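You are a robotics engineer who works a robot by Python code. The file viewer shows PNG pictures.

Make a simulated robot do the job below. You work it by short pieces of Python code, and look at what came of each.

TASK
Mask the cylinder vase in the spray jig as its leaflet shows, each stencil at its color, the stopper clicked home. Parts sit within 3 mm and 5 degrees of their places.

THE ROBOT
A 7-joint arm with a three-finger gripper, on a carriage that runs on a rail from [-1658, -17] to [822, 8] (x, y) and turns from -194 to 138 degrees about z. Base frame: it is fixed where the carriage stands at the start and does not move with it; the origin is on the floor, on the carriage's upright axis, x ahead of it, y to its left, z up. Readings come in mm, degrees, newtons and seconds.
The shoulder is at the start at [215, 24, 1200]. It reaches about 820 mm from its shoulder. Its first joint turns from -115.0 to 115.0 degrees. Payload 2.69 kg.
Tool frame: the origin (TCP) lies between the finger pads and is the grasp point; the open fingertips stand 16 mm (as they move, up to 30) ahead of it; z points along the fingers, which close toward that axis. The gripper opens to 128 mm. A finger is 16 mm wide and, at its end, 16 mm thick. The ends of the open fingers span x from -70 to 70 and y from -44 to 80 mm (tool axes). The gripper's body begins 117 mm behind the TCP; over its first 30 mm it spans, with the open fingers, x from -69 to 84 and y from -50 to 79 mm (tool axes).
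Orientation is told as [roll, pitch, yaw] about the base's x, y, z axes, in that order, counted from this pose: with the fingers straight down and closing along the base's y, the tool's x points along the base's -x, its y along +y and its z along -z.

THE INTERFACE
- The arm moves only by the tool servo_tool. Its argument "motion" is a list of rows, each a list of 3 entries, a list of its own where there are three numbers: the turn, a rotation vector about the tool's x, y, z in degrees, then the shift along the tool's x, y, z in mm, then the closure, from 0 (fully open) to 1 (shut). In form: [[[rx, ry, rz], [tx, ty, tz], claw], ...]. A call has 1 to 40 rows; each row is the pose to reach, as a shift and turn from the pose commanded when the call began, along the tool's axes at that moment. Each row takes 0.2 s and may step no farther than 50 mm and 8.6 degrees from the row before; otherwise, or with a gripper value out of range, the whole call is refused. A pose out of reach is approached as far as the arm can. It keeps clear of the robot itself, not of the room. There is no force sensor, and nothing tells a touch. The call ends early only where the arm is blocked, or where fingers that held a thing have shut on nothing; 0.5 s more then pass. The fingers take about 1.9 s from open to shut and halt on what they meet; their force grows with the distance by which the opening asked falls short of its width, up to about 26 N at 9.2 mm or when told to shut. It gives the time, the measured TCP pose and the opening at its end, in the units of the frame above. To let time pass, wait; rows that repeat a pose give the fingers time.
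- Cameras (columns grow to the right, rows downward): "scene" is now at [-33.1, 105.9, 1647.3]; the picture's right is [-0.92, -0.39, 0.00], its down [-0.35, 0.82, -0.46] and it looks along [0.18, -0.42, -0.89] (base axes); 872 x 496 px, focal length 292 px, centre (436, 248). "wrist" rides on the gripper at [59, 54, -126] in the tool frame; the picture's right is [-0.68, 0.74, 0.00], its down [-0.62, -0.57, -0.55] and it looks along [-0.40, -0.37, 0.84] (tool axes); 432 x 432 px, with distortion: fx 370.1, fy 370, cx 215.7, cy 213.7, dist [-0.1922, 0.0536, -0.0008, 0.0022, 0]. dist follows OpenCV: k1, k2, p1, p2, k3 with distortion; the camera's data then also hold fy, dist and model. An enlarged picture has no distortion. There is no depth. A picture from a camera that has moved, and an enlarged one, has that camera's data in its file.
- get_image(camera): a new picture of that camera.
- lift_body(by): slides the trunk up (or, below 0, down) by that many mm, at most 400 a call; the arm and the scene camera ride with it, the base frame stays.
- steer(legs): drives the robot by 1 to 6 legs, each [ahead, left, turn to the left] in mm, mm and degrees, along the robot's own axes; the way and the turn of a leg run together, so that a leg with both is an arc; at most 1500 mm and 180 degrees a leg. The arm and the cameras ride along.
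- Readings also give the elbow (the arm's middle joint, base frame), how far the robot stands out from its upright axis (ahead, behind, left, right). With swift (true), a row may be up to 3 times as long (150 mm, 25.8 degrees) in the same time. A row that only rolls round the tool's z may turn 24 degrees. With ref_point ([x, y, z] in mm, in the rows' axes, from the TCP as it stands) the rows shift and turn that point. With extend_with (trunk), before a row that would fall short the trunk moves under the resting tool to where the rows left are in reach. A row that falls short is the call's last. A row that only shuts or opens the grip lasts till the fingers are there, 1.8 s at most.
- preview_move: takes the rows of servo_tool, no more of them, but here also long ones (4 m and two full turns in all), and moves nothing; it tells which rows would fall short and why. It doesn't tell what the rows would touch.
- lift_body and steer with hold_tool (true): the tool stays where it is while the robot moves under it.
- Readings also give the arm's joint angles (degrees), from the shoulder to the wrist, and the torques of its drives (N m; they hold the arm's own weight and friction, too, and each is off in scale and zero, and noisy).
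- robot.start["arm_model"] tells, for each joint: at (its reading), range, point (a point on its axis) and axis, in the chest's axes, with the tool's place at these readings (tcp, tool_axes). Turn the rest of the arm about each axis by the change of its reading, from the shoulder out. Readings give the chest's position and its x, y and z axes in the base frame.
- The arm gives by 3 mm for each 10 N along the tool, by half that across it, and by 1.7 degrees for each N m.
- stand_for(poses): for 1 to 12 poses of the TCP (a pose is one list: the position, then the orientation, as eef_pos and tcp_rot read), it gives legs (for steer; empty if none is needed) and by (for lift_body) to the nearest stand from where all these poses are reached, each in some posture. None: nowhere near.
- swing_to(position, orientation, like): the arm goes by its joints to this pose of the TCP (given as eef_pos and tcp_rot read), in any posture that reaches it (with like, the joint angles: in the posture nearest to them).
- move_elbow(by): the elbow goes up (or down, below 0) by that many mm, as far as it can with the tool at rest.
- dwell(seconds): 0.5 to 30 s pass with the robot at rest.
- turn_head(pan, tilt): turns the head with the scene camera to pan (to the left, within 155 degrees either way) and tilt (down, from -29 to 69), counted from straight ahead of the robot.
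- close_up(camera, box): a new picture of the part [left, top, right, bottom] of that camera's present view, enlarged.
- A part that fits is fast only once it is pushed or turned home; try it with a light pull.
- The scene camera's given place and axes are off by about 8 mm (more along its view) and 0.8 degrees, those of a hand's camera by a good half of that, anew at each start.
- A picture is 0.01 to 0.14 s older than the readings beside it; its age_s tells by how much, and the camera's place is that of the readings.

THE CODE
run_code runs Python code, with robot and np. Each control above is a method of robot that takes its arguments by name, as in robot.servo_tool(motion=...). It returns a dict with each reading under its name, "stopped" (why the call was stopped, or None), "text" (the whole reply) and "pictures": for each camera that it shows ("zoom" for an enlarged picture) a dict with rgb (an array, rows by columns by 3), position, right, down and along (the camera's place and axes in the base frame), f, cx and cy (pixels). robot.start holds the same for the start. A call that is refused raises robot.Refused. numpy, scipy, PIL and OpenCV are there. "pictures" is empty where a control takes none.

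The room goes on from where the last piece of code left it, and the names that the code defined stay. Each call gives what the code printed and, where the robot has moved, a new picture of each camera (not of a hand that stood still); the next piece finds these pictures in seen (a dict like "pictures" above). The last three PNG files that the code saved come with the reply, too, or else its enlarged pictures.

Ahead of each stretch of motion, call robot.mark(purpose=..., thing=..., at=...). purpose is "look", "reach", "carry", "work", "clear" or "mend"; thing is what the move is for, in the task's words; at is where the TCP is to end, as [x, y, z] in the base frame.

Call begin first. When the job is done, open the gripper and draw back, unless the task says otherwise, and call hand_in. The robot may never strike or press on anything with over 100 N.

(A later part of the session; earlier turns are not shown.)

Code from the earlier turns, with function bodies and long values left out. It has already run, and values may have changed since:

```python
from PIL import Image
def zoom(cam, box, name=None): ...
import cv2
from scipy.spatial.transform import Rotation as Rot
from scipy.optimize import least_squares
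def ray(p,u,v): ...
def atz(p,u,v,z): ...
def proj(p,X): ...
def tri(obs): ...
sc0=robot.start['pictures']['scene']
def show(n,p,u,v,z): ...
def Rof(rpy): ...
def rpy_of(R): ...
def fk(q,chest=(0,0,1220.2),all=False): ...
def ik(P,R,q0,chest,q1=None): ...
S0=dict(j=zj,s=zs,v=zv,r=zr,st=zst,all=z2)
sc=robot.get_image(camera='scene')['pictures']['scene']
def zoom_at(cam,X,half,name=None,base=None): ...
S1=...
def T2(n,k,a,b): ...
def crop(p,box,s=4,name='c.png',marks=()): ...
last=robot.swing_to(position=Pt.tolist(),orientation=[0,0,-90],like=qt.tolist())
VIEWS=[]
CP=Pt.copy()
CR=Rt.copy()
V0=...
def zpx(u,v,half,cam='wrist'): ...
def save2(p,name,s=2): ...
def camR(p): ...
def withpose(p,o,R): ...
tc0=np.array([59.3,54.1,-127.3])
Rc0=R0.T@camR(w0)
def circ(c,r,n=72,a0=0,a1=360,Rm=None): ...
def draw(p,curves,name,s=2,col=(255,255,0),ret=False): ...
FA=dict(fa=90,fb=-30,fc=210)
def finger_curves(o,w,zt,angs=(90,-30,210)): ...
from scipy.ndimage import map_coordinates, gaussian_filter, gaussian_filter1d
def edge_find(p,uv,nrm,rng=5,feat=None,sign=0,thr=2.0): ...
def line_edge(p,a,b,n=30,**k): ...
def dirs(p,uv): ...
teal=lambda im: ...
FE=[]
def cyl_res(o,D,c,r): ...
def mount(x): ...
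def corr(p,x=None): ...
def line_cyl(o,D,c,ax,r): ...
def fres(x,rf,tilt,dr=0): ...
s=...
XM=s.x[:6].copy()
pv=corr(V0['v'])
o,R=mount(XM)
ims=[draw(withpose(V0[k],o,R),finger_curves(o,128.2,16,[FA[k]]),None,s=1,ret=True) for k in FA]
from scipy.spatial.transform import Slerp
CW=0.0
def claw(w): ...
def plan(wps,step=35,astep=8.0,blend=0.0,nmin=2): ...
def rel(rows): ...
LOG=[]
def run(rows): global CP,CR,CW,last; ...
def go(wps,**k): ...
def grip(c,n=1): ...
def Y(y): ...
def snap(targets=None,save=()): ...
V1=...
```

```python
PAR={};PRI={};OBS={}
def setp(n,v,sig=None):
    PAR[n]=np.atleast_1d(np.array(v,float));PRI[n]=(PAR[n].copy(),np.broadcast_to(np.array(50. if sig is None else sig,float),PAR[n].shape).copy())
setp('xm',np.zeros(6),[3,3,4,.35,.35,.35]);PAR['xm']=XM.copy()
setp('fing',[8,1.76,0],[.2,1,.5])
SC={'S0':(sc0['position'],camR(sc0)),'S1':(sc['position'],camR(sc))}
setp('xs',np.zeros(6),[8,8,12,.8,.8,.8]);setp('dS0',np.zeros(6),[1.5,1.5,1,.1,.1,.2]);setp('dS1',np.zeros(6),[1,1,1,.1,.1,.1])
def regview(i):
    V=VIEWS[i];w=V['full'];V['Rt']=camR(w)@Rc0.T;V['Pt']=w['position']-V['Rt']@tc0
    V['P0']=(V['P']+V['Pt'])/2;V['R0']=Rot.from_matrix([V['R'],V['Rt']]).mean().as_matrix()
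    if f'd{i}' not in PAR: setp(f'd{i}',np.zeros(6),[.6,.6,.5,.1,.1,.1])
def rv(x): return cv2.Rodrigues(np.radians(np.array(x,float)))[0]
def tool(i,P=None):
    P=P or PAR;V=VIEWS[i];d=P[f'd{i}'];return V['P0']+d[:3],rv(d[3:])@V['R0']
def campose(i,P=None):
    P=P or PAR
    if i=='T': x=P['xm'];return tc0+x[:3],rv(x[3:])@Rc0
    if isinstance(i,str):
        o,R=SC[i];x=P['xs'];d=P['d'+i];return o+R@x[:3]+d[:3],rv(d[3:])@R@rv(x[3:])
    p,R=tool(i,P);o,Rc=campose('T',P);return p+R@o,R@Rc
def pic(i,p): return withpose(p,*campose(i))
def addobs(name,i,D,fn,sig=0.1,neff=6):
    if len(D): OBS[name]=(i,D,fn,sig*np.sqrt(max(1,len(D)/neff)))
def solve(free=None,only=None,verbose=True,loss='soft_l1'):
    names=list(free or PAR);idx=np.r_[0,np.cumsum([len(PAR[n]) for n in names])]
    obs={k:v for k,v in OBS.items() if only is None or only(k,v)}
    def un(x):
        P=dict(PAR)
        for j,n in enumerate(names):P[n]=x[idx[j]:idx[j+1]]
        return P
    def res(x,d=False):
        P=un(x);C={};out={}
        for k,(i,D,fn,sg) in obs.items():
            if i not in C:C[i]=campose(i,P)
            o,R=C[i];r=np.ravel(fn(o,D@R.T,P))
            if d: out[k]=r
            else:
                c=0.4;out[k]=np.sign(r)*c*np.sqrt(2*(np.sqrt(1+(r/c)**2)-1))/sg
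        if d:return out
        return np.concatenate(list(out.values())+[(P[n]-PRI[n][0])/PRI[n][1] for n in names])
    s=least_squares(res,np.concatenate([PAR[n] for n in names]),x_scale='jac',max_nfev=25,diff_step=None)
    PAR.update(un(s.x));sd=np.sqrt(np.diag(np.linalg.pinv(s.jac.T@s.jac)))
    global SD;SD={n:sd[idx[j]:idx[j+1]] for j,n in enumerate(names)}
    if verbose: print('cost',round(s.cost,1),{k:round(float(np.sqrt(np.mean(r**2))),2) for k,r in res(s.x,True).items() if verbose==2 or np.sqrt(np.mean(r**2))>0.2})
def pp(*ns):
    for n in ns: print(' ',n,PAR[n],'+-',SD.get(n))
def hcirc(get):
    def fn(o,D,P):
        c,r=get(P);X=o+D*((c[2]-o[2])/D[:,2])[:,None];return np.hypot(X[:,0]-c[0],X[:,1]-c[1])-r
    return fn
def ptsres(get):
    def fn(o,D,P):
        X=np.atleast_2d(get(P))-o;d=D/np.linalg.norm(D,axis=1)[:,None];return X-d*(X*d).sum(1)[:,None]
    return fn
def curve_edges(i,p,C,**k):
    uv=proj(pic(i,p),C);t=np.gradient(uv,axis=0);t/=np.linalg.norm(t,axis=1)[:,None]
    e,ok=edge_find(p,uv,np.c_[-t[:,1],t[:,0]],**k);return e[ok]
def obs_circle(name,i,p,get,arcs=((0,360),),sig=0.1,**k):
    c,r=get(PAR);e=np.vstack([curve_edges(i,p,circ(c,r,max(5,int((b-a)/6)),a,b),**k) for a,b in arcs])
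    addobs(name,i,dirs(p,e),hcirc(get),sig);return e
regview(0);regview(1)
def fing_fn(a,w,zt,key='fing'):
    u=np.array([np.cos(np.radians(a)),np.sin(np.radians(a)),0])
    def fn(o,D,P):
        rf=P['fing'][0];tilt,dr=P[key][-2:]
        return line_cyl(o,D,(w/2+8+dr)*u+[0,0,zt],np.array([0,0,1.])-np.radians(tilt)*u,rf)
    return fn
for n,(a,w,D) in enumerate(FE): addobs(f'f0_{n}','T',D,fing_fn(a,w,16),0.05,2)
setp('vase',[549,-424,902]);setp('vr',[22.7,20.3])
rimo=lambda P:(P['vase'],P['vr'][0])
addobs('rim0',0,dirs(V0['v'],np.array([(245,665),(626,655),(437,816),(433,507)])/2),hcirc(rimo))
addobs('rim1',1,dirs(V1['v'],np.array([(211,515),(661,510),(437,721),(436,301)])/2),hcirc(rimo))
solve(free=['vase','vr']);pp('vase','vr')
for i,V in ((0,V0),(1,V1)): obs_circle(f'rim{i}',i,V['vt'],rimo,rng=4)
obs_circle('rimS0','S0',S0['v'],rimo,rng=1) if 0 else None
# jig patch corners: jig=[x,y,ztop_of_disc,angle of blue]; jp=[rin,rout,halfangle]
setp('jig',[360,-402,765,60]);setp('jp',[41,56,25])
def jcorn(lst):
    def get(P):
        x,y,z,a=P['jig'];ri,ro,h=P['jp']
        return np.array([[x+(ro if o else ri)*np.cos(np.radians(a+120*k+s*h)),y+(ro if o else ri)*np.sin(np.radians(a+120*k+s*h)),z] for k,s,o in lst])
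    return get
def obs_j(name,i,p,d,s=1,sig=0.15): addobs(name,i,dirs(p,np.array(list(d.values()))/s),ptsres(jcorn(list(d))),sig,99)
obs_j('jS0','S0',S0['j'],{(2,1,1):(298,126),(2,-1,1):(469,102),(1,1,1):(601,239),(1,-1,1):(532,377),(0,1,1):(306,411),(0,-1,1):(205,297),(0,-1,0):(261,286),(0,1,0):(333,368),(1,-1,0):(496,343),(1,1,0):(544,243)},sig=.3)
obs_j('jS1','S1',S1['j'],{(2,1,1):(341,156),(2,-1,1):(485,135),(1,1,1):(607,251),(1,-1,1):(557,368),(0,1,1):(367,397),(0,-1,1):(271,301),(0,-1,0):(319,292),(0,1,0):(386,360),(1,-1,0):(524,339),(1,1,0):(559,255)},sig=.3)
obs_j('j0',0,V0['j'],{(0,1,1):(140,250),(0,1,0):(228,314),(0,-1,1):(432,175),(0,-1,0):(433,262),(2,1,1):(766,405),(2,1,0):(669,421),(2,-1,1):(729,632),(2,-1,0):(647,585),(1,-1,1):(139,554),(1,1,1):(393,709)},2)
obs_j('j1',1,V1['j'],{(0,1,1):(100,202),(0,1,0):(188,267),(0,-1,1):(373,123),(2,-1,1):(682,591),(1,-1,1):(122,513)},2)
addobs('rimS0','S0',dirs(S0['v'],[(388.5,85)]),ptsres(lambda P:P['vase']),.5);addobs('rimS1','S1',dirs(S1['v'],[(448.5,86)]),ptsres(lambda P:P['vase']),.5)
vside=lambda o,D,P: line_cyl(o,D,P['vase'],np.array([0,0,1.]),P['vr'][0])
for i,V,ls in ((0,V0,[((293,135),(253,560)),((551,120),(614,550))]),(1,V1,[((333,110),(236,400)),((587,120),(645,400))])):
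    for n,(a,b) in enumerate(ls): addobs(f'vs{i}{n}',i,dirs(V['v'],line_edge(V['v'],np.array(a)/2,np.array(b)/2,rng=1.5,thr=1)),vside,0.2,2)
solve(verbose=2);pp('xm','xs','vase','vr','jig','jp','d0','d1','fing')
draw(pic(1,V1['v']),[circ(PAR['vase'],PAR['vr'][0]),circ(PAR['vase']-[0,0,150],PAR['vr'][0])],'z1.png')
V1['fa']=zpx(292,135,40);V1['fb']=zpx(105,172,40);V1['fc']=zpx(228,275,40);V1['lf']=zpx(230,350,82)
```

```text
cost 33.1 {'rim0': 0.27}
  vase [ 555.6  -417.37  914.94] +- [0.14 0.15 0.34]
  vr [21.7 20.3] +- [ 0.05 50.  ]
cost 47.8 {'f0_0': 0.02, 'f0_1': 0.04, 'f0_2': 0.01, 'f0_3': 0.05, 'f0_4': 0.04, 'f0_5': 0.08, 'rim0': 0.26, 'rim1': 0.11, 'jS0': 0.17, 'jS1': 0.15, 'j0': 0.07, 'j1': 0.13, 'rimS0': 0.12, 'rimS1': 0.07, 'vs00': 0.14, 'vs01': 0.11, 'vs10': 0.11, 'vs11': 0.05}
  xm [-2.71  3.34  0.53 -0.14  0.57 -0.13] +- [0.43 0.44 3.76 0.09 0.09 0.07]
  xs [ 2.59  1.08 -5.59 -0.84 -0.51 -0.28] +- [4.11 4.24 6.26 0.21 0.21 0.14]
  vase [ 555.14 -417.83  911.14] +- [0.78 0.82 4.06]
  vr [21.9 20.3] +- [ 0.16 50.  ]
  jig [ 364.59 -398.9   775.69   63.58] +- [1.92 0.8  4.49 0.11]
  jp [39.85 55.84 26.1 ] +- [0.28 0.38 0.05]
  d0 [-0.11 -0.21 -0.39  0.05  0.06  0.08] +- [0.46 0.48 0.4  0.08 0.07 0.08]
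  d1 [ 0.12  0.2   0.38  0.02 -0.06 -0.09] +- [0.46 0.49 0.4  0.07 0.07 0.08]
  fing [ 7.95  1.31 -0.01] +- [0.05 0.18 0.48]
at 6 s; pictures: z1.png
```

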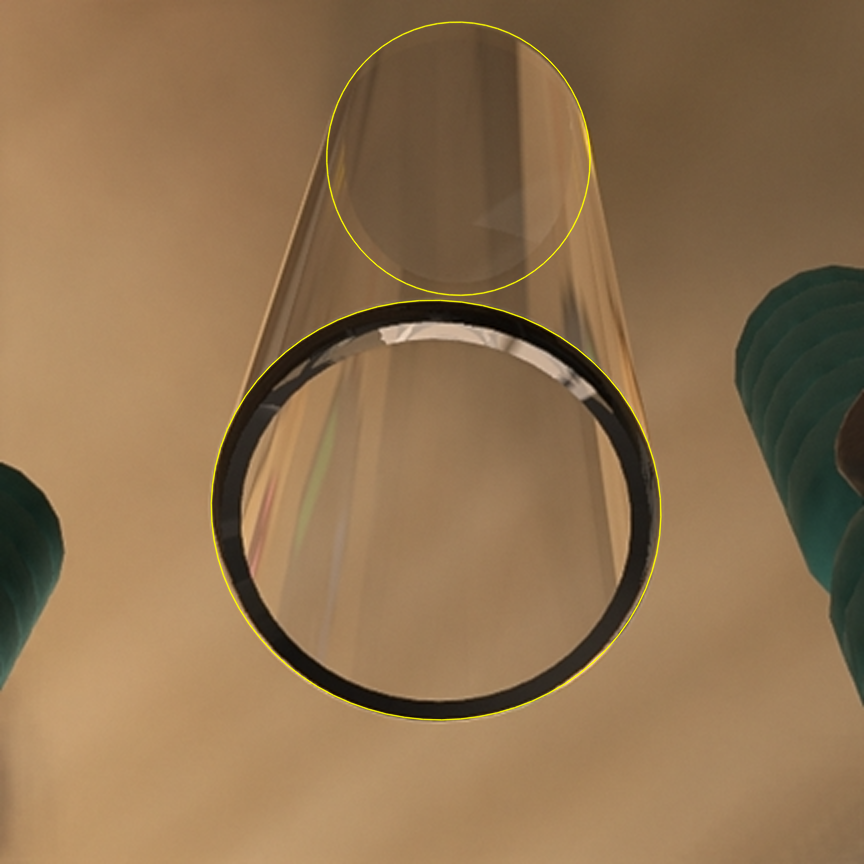

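```python
robot.mark(purpose='reach',thing='cylinder vase',at=[554,-417,903])
rows=plan([([554,-417,935],Y(-90),claw(66)),([554,-417,903],Y(-90),claw(56))],step=16,blend=0.6)
P_,R_,_=rows[-1]
rows+=[(P_,R_,claw(48)),(P_,R_,claw(41)),(P_,R_,claw(33))]
run(rows)
V2=snap(dict(j=([364,-399,785],72),v=([555,-418,890],50),vt=([555,-418,911],32),vb=([555,-418,765],36)),save=('v',))
print(zoom_at('scene',[572,-445,860],45,'z2.png')['position'])
```

```text
rows 8 stopped None t 9.1 | cmd [ 554. -417.  903.] [  0.   0. -90.] | meas [554.1, -416.7, 905.0] [-0.1, 0.1, -90.0] w 44.2
  q [25.6, 34.3, 39.9, 93.4, -14.5, 54.6, 15.4] tau [0.57, 0.24, -16.02, -4.21, 0.46, 0.18, 0.03] chest [152.4, 2.2, 1120.4]
view 2 tool from cam [ 554.44 -416.87  903.87] [ -0.06   0.18 -89.82]
[ 119.5  107.5 1547.2]
at 9 s; pictures: scene, wrist, z1.png, z2.png
```

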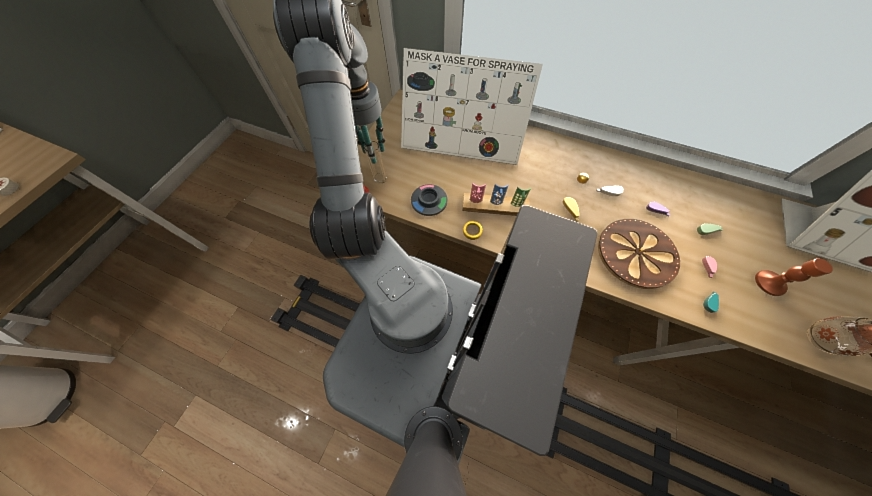

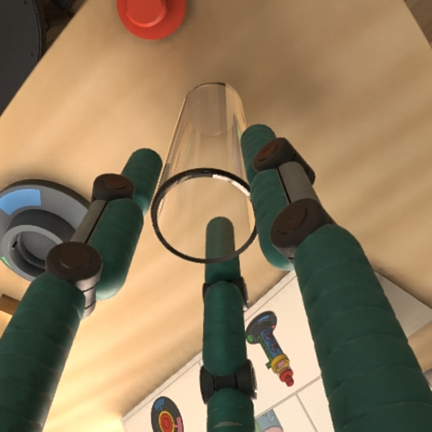

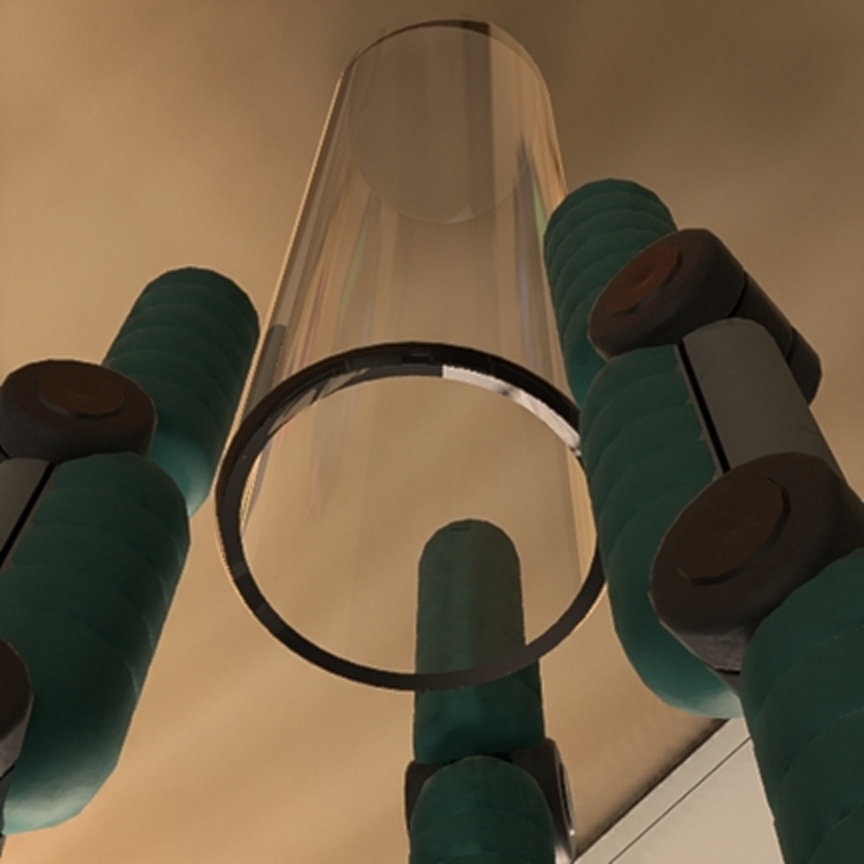

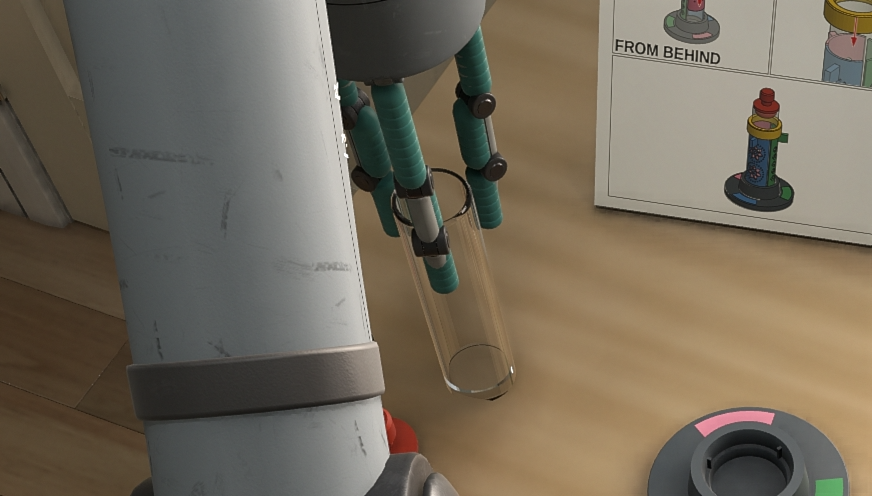

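```python
regview(2)
V2['fa']=zpx(268,150,36);V2['fb']=zpx(138,175,36);V2['fc']=zpx(222,250,38);V2['lf']=zpx(220,340,92);V2['st']=zpx(152,36,36)
V2['sc']=zoom_at('scene',[572,-445,850],32)
# held vase: hv=[x,y,z of rim centre in tool, ax, ay (deg slope)]
setp('hv',[0,0,-7,0,0],[3,3,5,3,3]);setp('vL',[148],5)
def axisR(ax,ay):
    z=np.array([np.tan(np.radians(ax)),np.tan(np.radians(ay)),1]);z/=np.linalg.norm(z);x=np.cross([0,1,0],z);x/=np.linalg.norm(x);return np.c_[x,np.cross(z,x),z]
def gcirc(get):
    def fn(o,D,P):
        c,r,Rm=get(P);n=Rm[:,2];X=o+D*(((c-o)@n)/(D@n))[:,None];return np.linalg.norm(X-c,axis=1)-r
    return fn
def obs_gc(name,i,p,get,arcs=((0,360),),sig=0.1,neff=6,**k):
    c,r,Rm=get(PAR);e=np.vstack([curve_edges(i,p,circ(c,r,max(5,int((b-a)/6)),a,b,Rm),**k) for a,b in arcs])
    addobs(name,i,dirs(p,e),gcirc(get),sig,neff);return e
def sil(o,c,ax,r,s0,s1,n=20):
    v=o-c;v=v-ax*(v@ax);d=np.linalg.norm(v);u=v/d;t=np.cross(ax,u);ca=r/d;sa=np.sqrt(1-ca*ca)
    return [c+r*(ca*u+sg*sa*t)+np.linspace(s0,s1,n)[:,None]*ax for sg in (1,-1)]
def held_vase(key,V,tag,rng=4):
    top=lambda P:(P[key][:3],P['vr'][0],axisR(*P[key][3:]))
    obs_gc('hvr'+tag,'T',V['vt'],top,arcs=((-200,90),),rng=rng*1.5)
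    c,r,Rm=top(PAR);o,_=campose('T')
    for n,L in enumerate(sil(o,c,Rm[:,2],r,10,140)):
        if L[0,1]>L[0,0]: L=L[10:]
        addobs(f'hvs{tag}{n}','T',dirs(V['v'],curve_edges('T',V['v'],L,rng=rng,thr=1)),lambda o,D,P:line_cyl(o,D,P[key][:3],axisR(*P[key][3:])[:,2],P['vr'][0]),0.15,2)
for rg in (5,2):
    held_vase('hv',V2,'2',rg);solve(free=['hv'],only=lambda k,v:k.startswith('hv'));pp('hv')
def vase_curves(h,L=148):
    Rm=axisR(*h[3:]);return [circ(h[:3],PAR['vr'][0],Rm=Rm),circ(h[:3]+L*Rm[:,2],PAR['vr'][0],Rm=Rm)]
draw(pic('T',V2['v']),vase_curves(PAR['hv'])+finger_curves(campose('T')[0],44.2,28),'z1.png')
# jig rings
J=PAR['jig']
setp('jh',[J[2]+25,27.5,34]);
def jig_curves(lst): return [circ([*PAR['jig'][:2],z],r) for z,r in lst]
jin=lambda P:(np.r_[P['jig'][:2],P['jh'][0]],P['jh'][1]);jout=lambda P:(np.r_[P['jig'][:2],P['jh'][0]],P['jh'][2])
addobs('jin0',0,dirs(V0['j'],np.array([(220,510),(573,570),(360,404),(430,672)])/2),hcirc(jin))
addobs('jout0',0,dirs(V0['j'],np.array([(181,505),(612,570),(355,372)])/2),hcirc(jout))
solve(free=['jh'],only=lambda k,v:k in('jin0','jout0'));pp('jh')
def fit_ring(i,p,uv,z0,r0):
    o,R=campose(i);D=dirs(p,np.array(uv)/2)@R.T
    s=least_squares(lambda x:hcirc(lambda P:(np.r_[PAR['jig'][:2],x[0]],x[1]))(o,D,None),[z0,r0]);return s.x,s.fun
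print('floor',fit_ring(0,V0['j'],[(296,430),(330,510),(400,558),(460,568),(530,551),(562,525)],775,22))
print('ledge in',fit_ring(0,V0['j'],[(276,450),(300,525),(370,583),(440,601),(520,586),(565,545)],785,23))
print('ledge out',fit_ring(0,V0['j'],[(272,515),(310,565),(370,601),(440,615),(520,604),(560,580)],785,25))
draw(pic(0,V0['j']),jig_curves([(PAR['jh'][0],PAR['jh'][1]),(PAR['jh'][0],PAR['jh'][2]),(J[2]-12,60)]),'z2.png')
```

```text
cost 22.1 {'hvr2': 0.21, 'hvs20': 0.59, 'hvs21': 0.27}
  hv [ 0.77  0.71 -7.5  -1.03 -0.44] +- [0.11 0.14 0.23 0.12 0.1 ]
cost 10.8 {}
  hv [ 0.83  0.69 -7.54 -1.07 -0.42] +- [0.1  0.14 0.22 0.12 0.1 ]
cost 2.9 {}
  jh [795.32  26.82  32.77] +- [0.07 0.05 0.06]
floor (array([774.88,  22.35]), array([-0.09, -0.51,  0.27,  0.18, -0.01,  0.16]))
ledge in (array([781.63,  23.49]), array([-0.24, -0.67,  0.09,  0.37,  0.22,  0.23]))
ledge out (array([782.37,  26.26]), array([-0.62,  0.01,  0.28, -0.03,  0.13,  0.23]))
at 9 s; pictures: z1.png, z2.png
```

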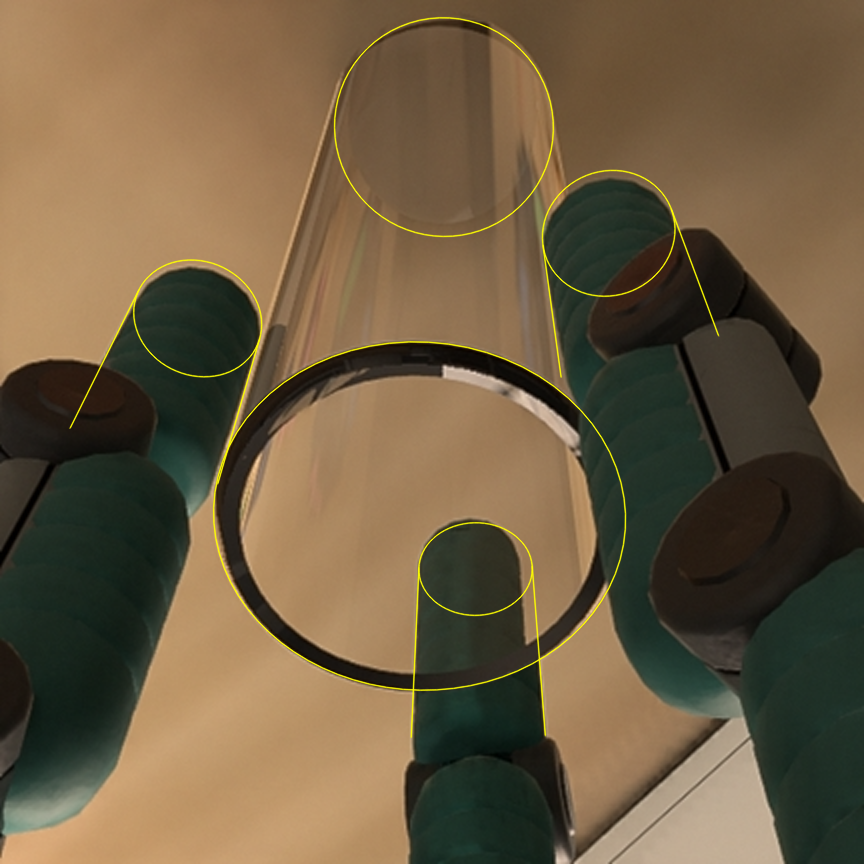

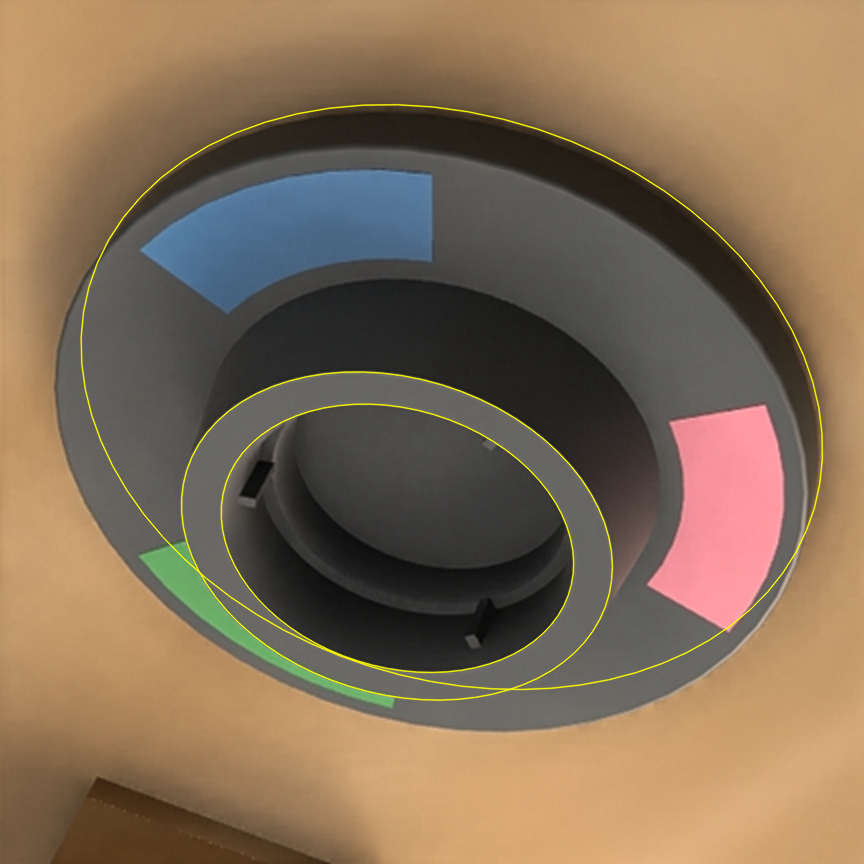

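```python
robot.mark(purpose='carry',thing='cylinder vase',at=[364,-399,913])
go([([554,-417,960],Y(-90),CW,22),([380,-400,962],Y(-103),CW,36),([364,-400,943],Y(-103),CW,16)],blend=0.8)
V3=snap(dict(j=([364,-399,780],68),jh=([364,-399,795],38),v=([364,-399,925],52),vt=([364,-399,951],32),s=([165,-460,830],100),r=([198,-346,775],45)),save=('j','v'))
V3['sc']=zoom_at('scene',[371,-428,790],25,'z3.png')
```

```text
rows 11 stopped stopped in row 5: the held thing left the tool; the commanded pose is now the measured one t 10.5 | cmd [ 364. -400.  943.] [   0.    0. -103.] | meas [525.0, -413.2, 960.8] [0.1, 0.2, -92.0] w 32.3
  q [27.5, 35.5, 30.4, 96.2, -16.7, 62.7, 11.7] tau [0.85, -0.3, -14.14, -5.34, 0.2, 0.23, 0.12] chest [152.8, 2.2, 1120.4]
time_s: 10.5
eef_pos: [525.0, -413.2, 960.8]
tcp_rot: [0.1, 0.2, -92.0]
gripper_width: 32.3
joint angles: [27.5, 35.5, 30.4, 96.2, -16.7, 62.7, 11.7]
joint torques: [0.85, -0.3, -14.14, -5.34, 0.2, 0.23, 0.12]
elbow: [430.0, -230.1, 1352.2]
joints allow a turn about the tool's z of: [170.0, -200.0]
trunk travel left (down, up): [-737.0, 253.0]
robot x, y, heading: [150.1, 5.6, -0.3]
stands out: [881.0, 2022.0, 221.0, 484.0]
chest position: [152.8, 2.2, 1120.4]
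chest axes: [[1.0, -0.0039, -0.0004], [0.0039, 1.0, 0.0], [0.0004, 0.0, 1.0]]
head pan, tilt: [-66.8, 62.7]
stopped in row 5: the held thing left the tool; the commanded pose is now the measured one
view 3 tool from cam [ 524.48 -412.44  958.38] [  0.13   0.29 -92.  ]
at 11 s; pictures: scene, wrist, z1.png, z2.png, z3.png
```

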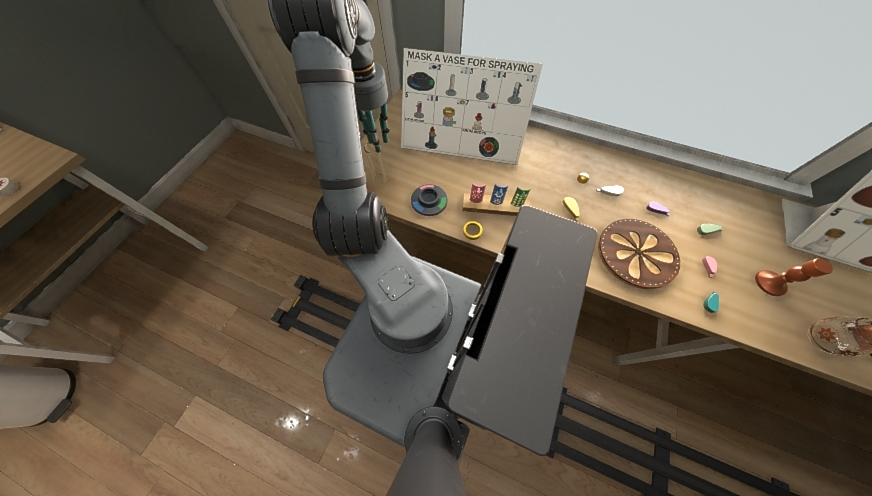

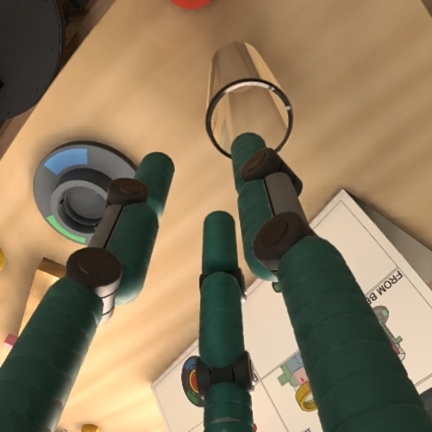

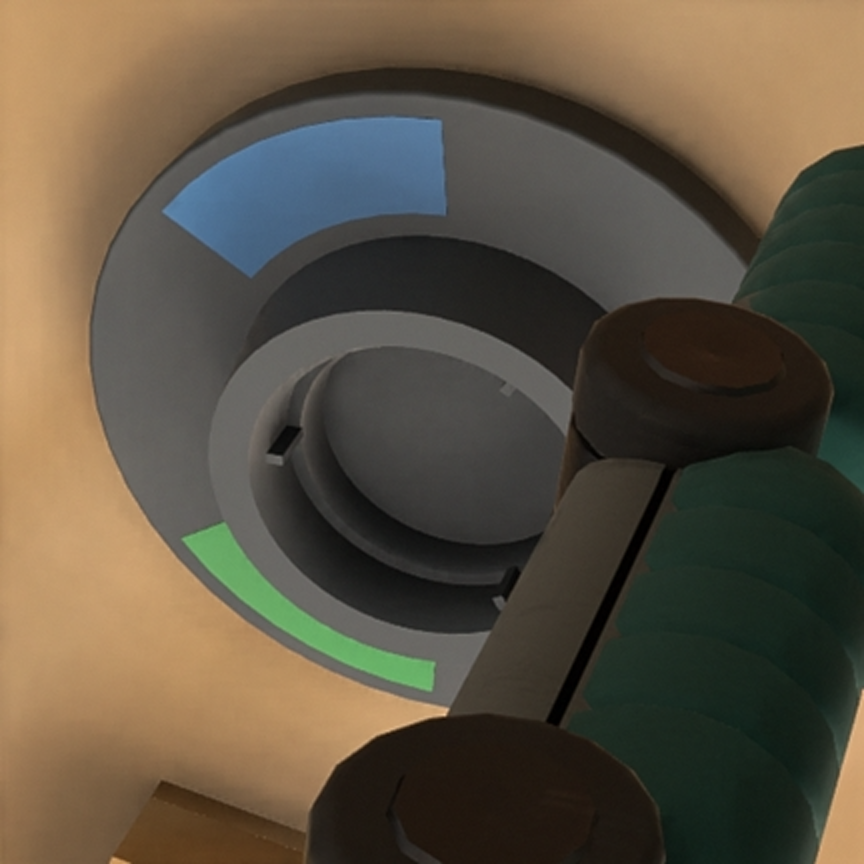

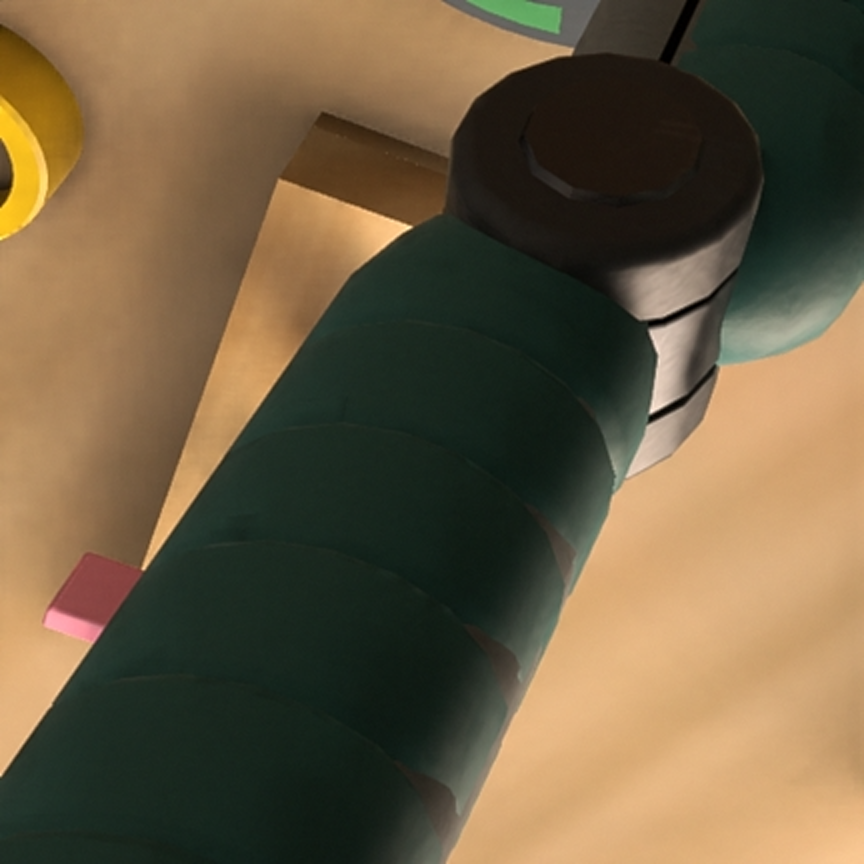

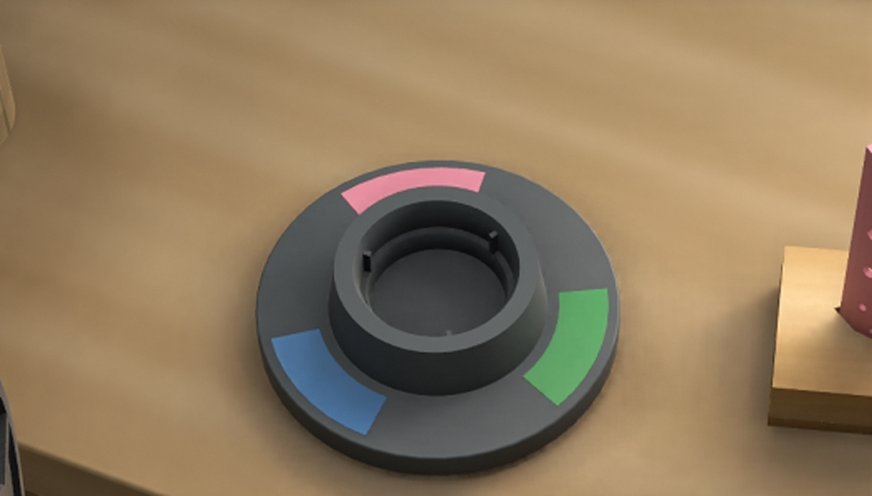

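```python
def resync():
    global CP,CR
    V=VIEWS[-1];CP=(V['P']+V['Pt'])/2;CR=V['R'].copy()
resync()
V3['v']=zpx(245,100,64);V3['vt']=zpx(249,119,50);V3['s']=zpx(60,330,70)
V3['fa']=zpx(258,155,36);V3['fb']=zpx(150,178,36);V3['fc']=zpx(220,245,38)
regview(3)
obs_j('j3',3,V3['j'],{(0,1,1):(162,212),(0,1,0):(252,278),(0,-1,1):(442,121),(0,-1,0):(446,216),(1,-1,1):(181,539),(1,1,1):(433,692)},2)
for i,V,arcs in ((0,V0,((0,360),)),(3,V3,((0,220),))):
    obs_circle(f'jin{i}',i,V['j'],jin,arcs=arcs,rng=4);obs_circle(f'jout{i}',i,V['j'],jout,arcs=((0,90),),rng=4)
setp('vase3',PAR['vase']);rim3=lambda P:(np.r_[P['vase3'][:2],P['vase'][2]],P['vr'][0])
for rg in (14,5):
    obs_circle('rim3',3,V3['vt'],rim3,arcs=((-50,190),),rng=rg,feat=lambda im:im.mean(2),sign=1);solve(free=['vase3'],only=lambda k,v:k=='rim3')
solve();pp('xm','vase','vase3','vr','jig','jp','jh','hv','d3')
c=rim3(PAR)[0]
draw(pic(3,V3['v']),[circ(c,PAR['vr'][0]),circ(c-[0,0,146],PAR['vr'][0])],'z1.png')
Image.fromarray(np.vstack([np.hstack([V[k]['rgb'] for k in ('fb','fc','fa')]) for V in (V1,V2,V3)])).save('z2.png')
zoom_at('scene',[572,-445,860],45,'z3.png');
```

```text
cost 101.8 {'rim3': 0.8}
cost 24.8 {'rim3': 0.32}
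cost 111.5 {'rim0': 0.26, 'jin0': 0.23, 'jin3': 0.27, 'rim3': 0.32}
  xm [-2.72  3.26  0.79 -0.17  0.56 -0.12] +- [0.42 0.42 3.01 0.08 0.08 0.07]
  vase [ 555.19 -417.68  911.39] +- [0.65 0.7  3.17]
  vase3 [ 555.22 -417.33  911.14] +- [ 0.63  0.71 50.  ]
  vr [21.83 20.3 ] +- [ 0.14 50.  ]
  jig [ 365.15 -398.91  776.31   63.62] +- [1.59 0.67 3.52 0.1 ]
  jp [39.73 55.68 26.1 ] +- [0.25 0.34 0.04]
  jh [795.9   26.68  32.83] +- [3.46 0.17 0.2 ]
  hv [ 0.96  0.82 -7.61 -1.08 -0.4 ] +- [0.51 0.53 3.05 0.14 0.13]
  d3 [ 0.29  0.04 -0.03 -0.02 -0.05 -0.06] +- [0.43 0.43 0.39 0.08 0.07 0.08]
at 11 s; pictures: z1.png, z2.png, z3.png
```

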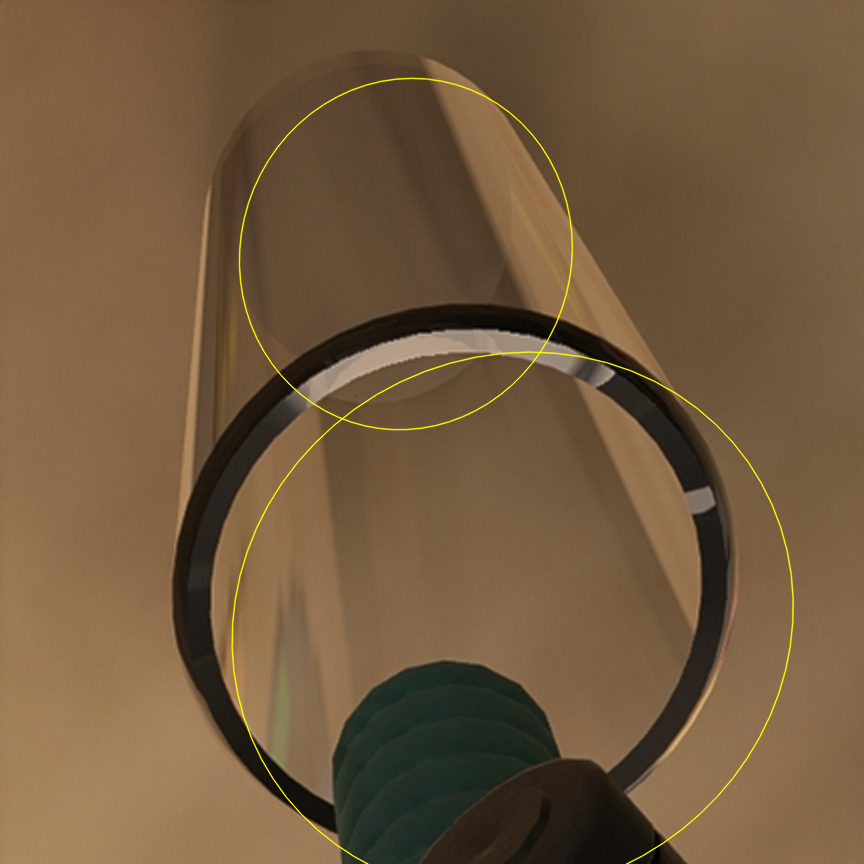

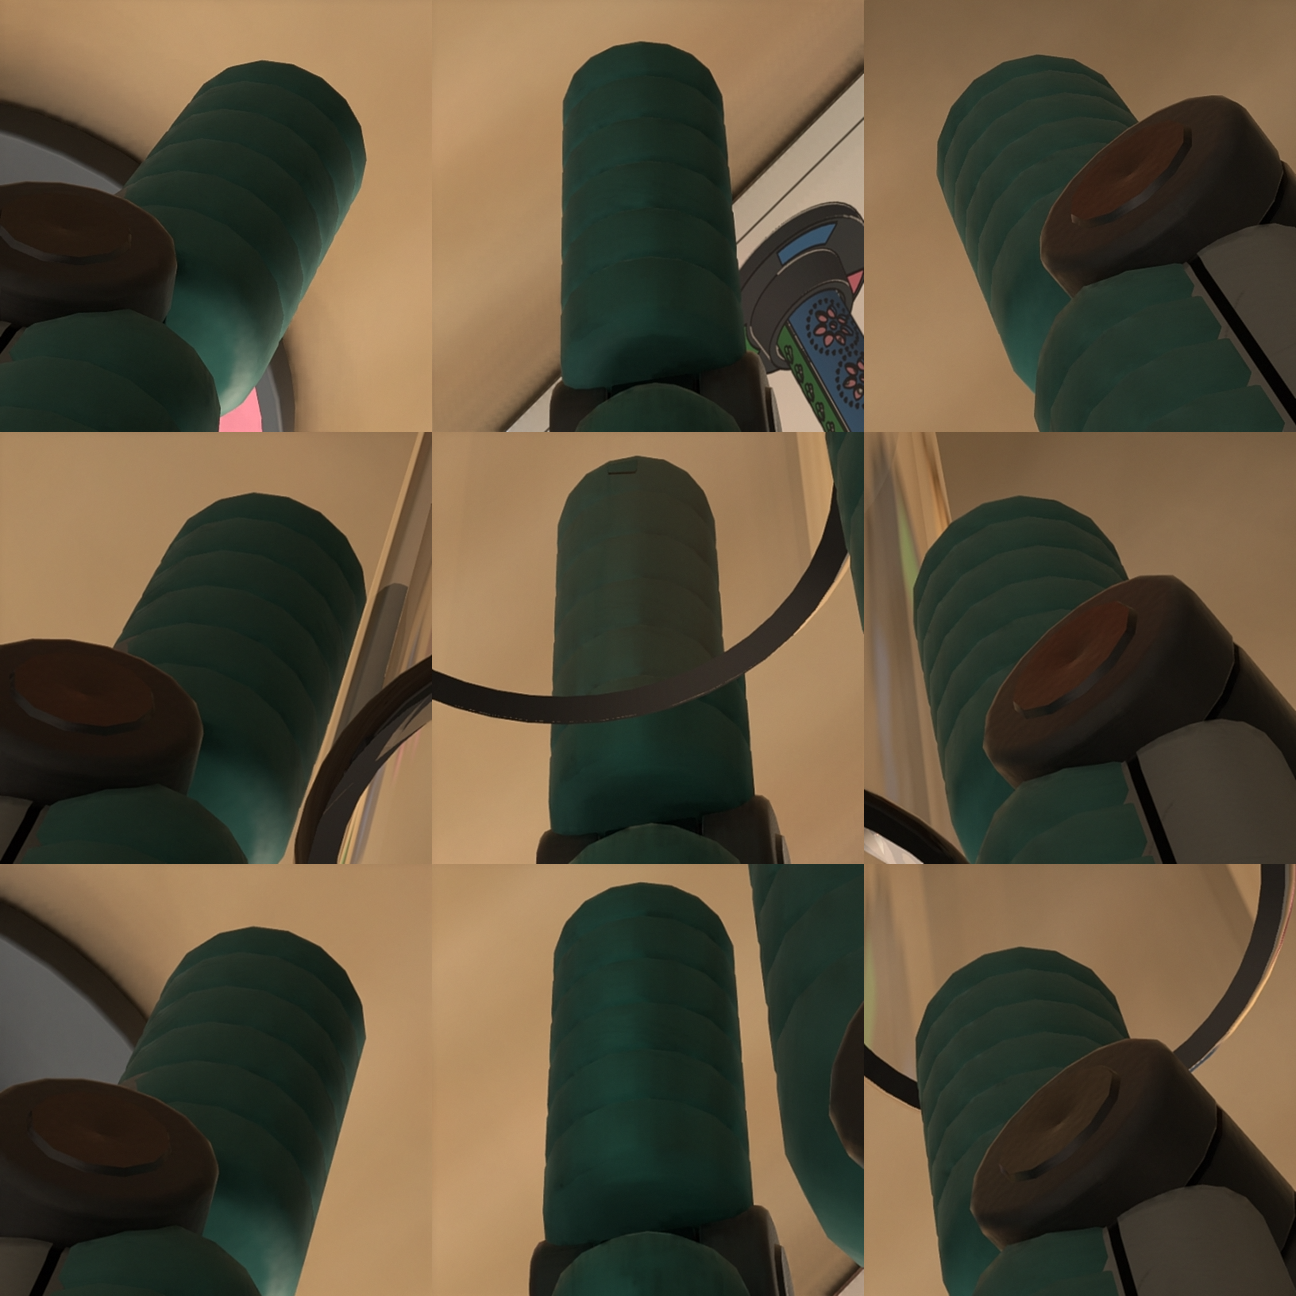

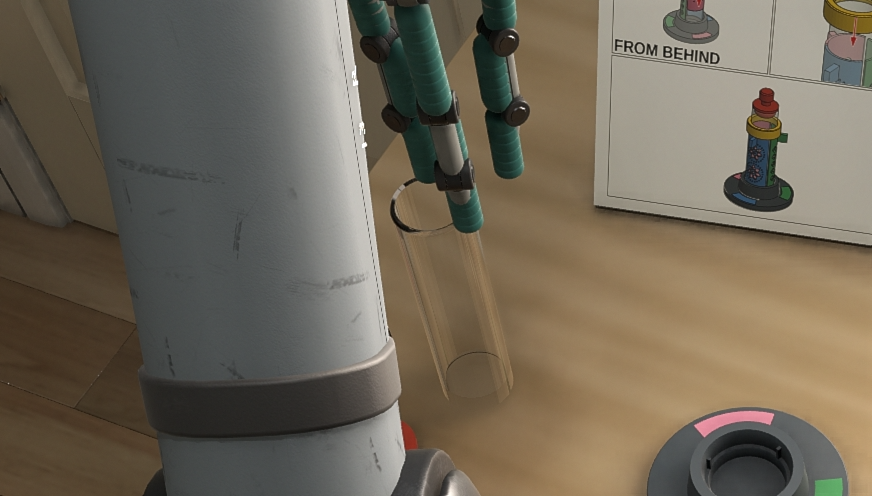

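```python
addobs('rim3',3,dirs(V3['v'],np.array([(172,595),(470,304),(736,570),(250,410),(670,400),(260,778)])/2),hcirc(rim3))
solve(free=['vase3'],only=lambda k,v:k=='rim3')
obs_circle('rim3',3,V3['vt'],rim3,arcs=((-50,190),),rng=4)
def finger_obs(V,tag,zt=28):
    for k,a in FA.items():
        key=f'F{tag}{k}';setp(key,[1.5,0],[4,2]);u=np.array([np.cos(np.radians(a)),np.sin(np.radians(a)),0])
        for rg in (14,4):
            o,_=campose('T');tilt,dr=PAR[key]
            for n,L in enumerate(sil(o,(V['w']/2+8+dr)*u+[0,0,zt],np.array([0,0,1.])-np.radians(tilt)*u,8,-6,-32)):
                outer=np.linalg.norm(L[0,:2])>V['w']/2+8+3
                if outer and k!='fc': L=L[:5] if k=='fa' else L[:10]
                addobs(f'{key}{n}','T',dirs(V[k],curve_edges('T',V[k],L,rng=rg,feat=teal,thr=1)),fing_fn(a,V['w'],zt,key),0.05,2)
            solve(free=[key],only=lambda kk,v:kk.startswith(key),verbose=False)
        pp(key)
for V,t in ((V1,'1'),(V2,'2'),(V3,'3')): finger_obs(V,t)
FOBS={k:OBS.pop(k) for k in list(OBS) if k.startswith('F')}
for k in [k for k in PAR if k.startswith('F')]: PAR.pop(k)
for V,t in ((V1,'1'),(V3,'3')):
    setp('F'+t,[1.5,0],[3,1])
    for k,a in FA.items():
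        for n in (0,1):
            i,D,fn,sg=FOBS[f'F{t}{k}{n}'];OBS[f'F{t}{k}{n}']=(i,D,fing_fn(a,V['w'],28,'F'+t),sg)
solve();pp('xm','fing','F1','F3','vase','vase3','vr','jig','jp','jh','hv')
```

```text
cost 35.9 {'rim3': 0.42}
  F1fa [ 1.58 -0.09] +- [0.19 0.05]
  F1fb [ 1.15 -0.07] +- [0.21 0.06]
  F1fc [ 1.48 -0.1 ] +- [0.97 0.35]
  F2fa [ 1.23 -0.24] +- [0.2  0.05]
  F2fb [ 1.09 -0.22] +- [0.2  0.06]
  F2fc [ 1.62 -0.34] +- [0.86 0.32]
  F3fa [1.6  0.05] +- [0.2  0.05]
  F3fb [1.34 0.08] +- [0.2  0.06]
  F3fc [1.54 0.07] +- [0.84 0.3 ]
cost 95.3 {'rim0': 0.26, 'jin0': 0.23, 'jin3': 0.27}
  xm [-2.64  3.06  0.76 -0.22  0.55 -0.16] +- [0.38 0.38 3.   0.07 0.07 0.02]
  fing [ 7.94  1.23 -0.04] +- [0.05 0.17 0.44]
  F1 [ 1.31 -0.09] +- [0.15 0.28]
  F3 [1.45 0.05] +- [0.15 0.18]
  vase [ 555.03 -417.85  910.79] +- [0.64 0.69 3.16]
  vase3 [ 554.18 -411.86  911.14] +- [ 0.62  0.67 50.  ]
  vr [21.86 20.3 ] +- [ 0.14 50.  ]
  jig [ 364.69 -399.14  775.45   63.65] +- [1.59 0.64 3.51 0.07]
  jp [39.8  55.79 26.1 ] +- [0.25 0.34 0.04]
  jh [795.11  26.73  32.89] +- [3.45 0.17 0.2 ]
  hv [ 0.9   0.7  -7.46 -1.09 -0.34] +- [0.5  0.51 3.05 0.14 0.12]
at 11 s; pictures: none, as the robot has not moved
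```

```python
CP,CR=tool(3)
robot.mark(purpose='mend',thing='cylinder vase',at=[554,-412,893])
rows=plan([([554,-412,948],Y(-92),claw(68),8),([554,-412,925],Y(-92),claw(66),18),([554,-412,893],Y(-92),claw(56),18)],blend=0.5)
P_,R_,_=rows[-1]
rows+=[(P_,R_,1.0),(P_,R_,1.0)]
run(rows)
V4=snap(dict(v=([554,-412,886],54),vt=([554,-412,911],32)))
robot.mark(purpose='carry',thing='cylinder vase',at=[364,-399,903])
go([([554,-412,911],Y(-92),1.0,9)])
V5=snap(dict(v=([554,-412,904],54),vt=([554,-412,929],32)))
save2(V4['v'],'z1.png');save2(V5['v'],'z2.png')
zoom_at('scene',[572,-445,860],45,'z3.png');
```

```text
rows 10 stopped None t 13.6 | cmd [ 554. -412.  893.] [  0.   0. -92.] | meas [553.3, -412.1, 892.4] [0.1, -0.1, -92.1] w 43.6
  q [24.3, 35.8, 40.4, 95.5, -13.6, 51.3, 18.4] tau [0.49, -0.16, -15.51, -3.8, 0.34, 0.25, 0.07] chest [152.4, 2.2, 1120.4]
view 4 tool from cam [ 553.05 -411.71  892.36] [ -0.06  -0.01 -92.09]
rows 3 stopped None t 14.5 | cmd [ 554. -412.  911.] [  0.   0. -92.] | meas [554.1, -411.8, 910.9] [0.0, -0.1, -92.1] w 43.6
  q [24.8, 35.0, 38.3, 94.6, -14.7, 55.0, 17.5] tau [1.2, -0.6, -15.84, -5.12, 0.19, 0.23, 0.1] chest [152.5, 2.1, 1120.4]
view 5 tool from cam [ 553.16 -413.38  911.43] [ -0.16  -0.07 -92.03]
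at 15 s; pictures: scene, wrist, z1.png, z2.png, z3.png
```

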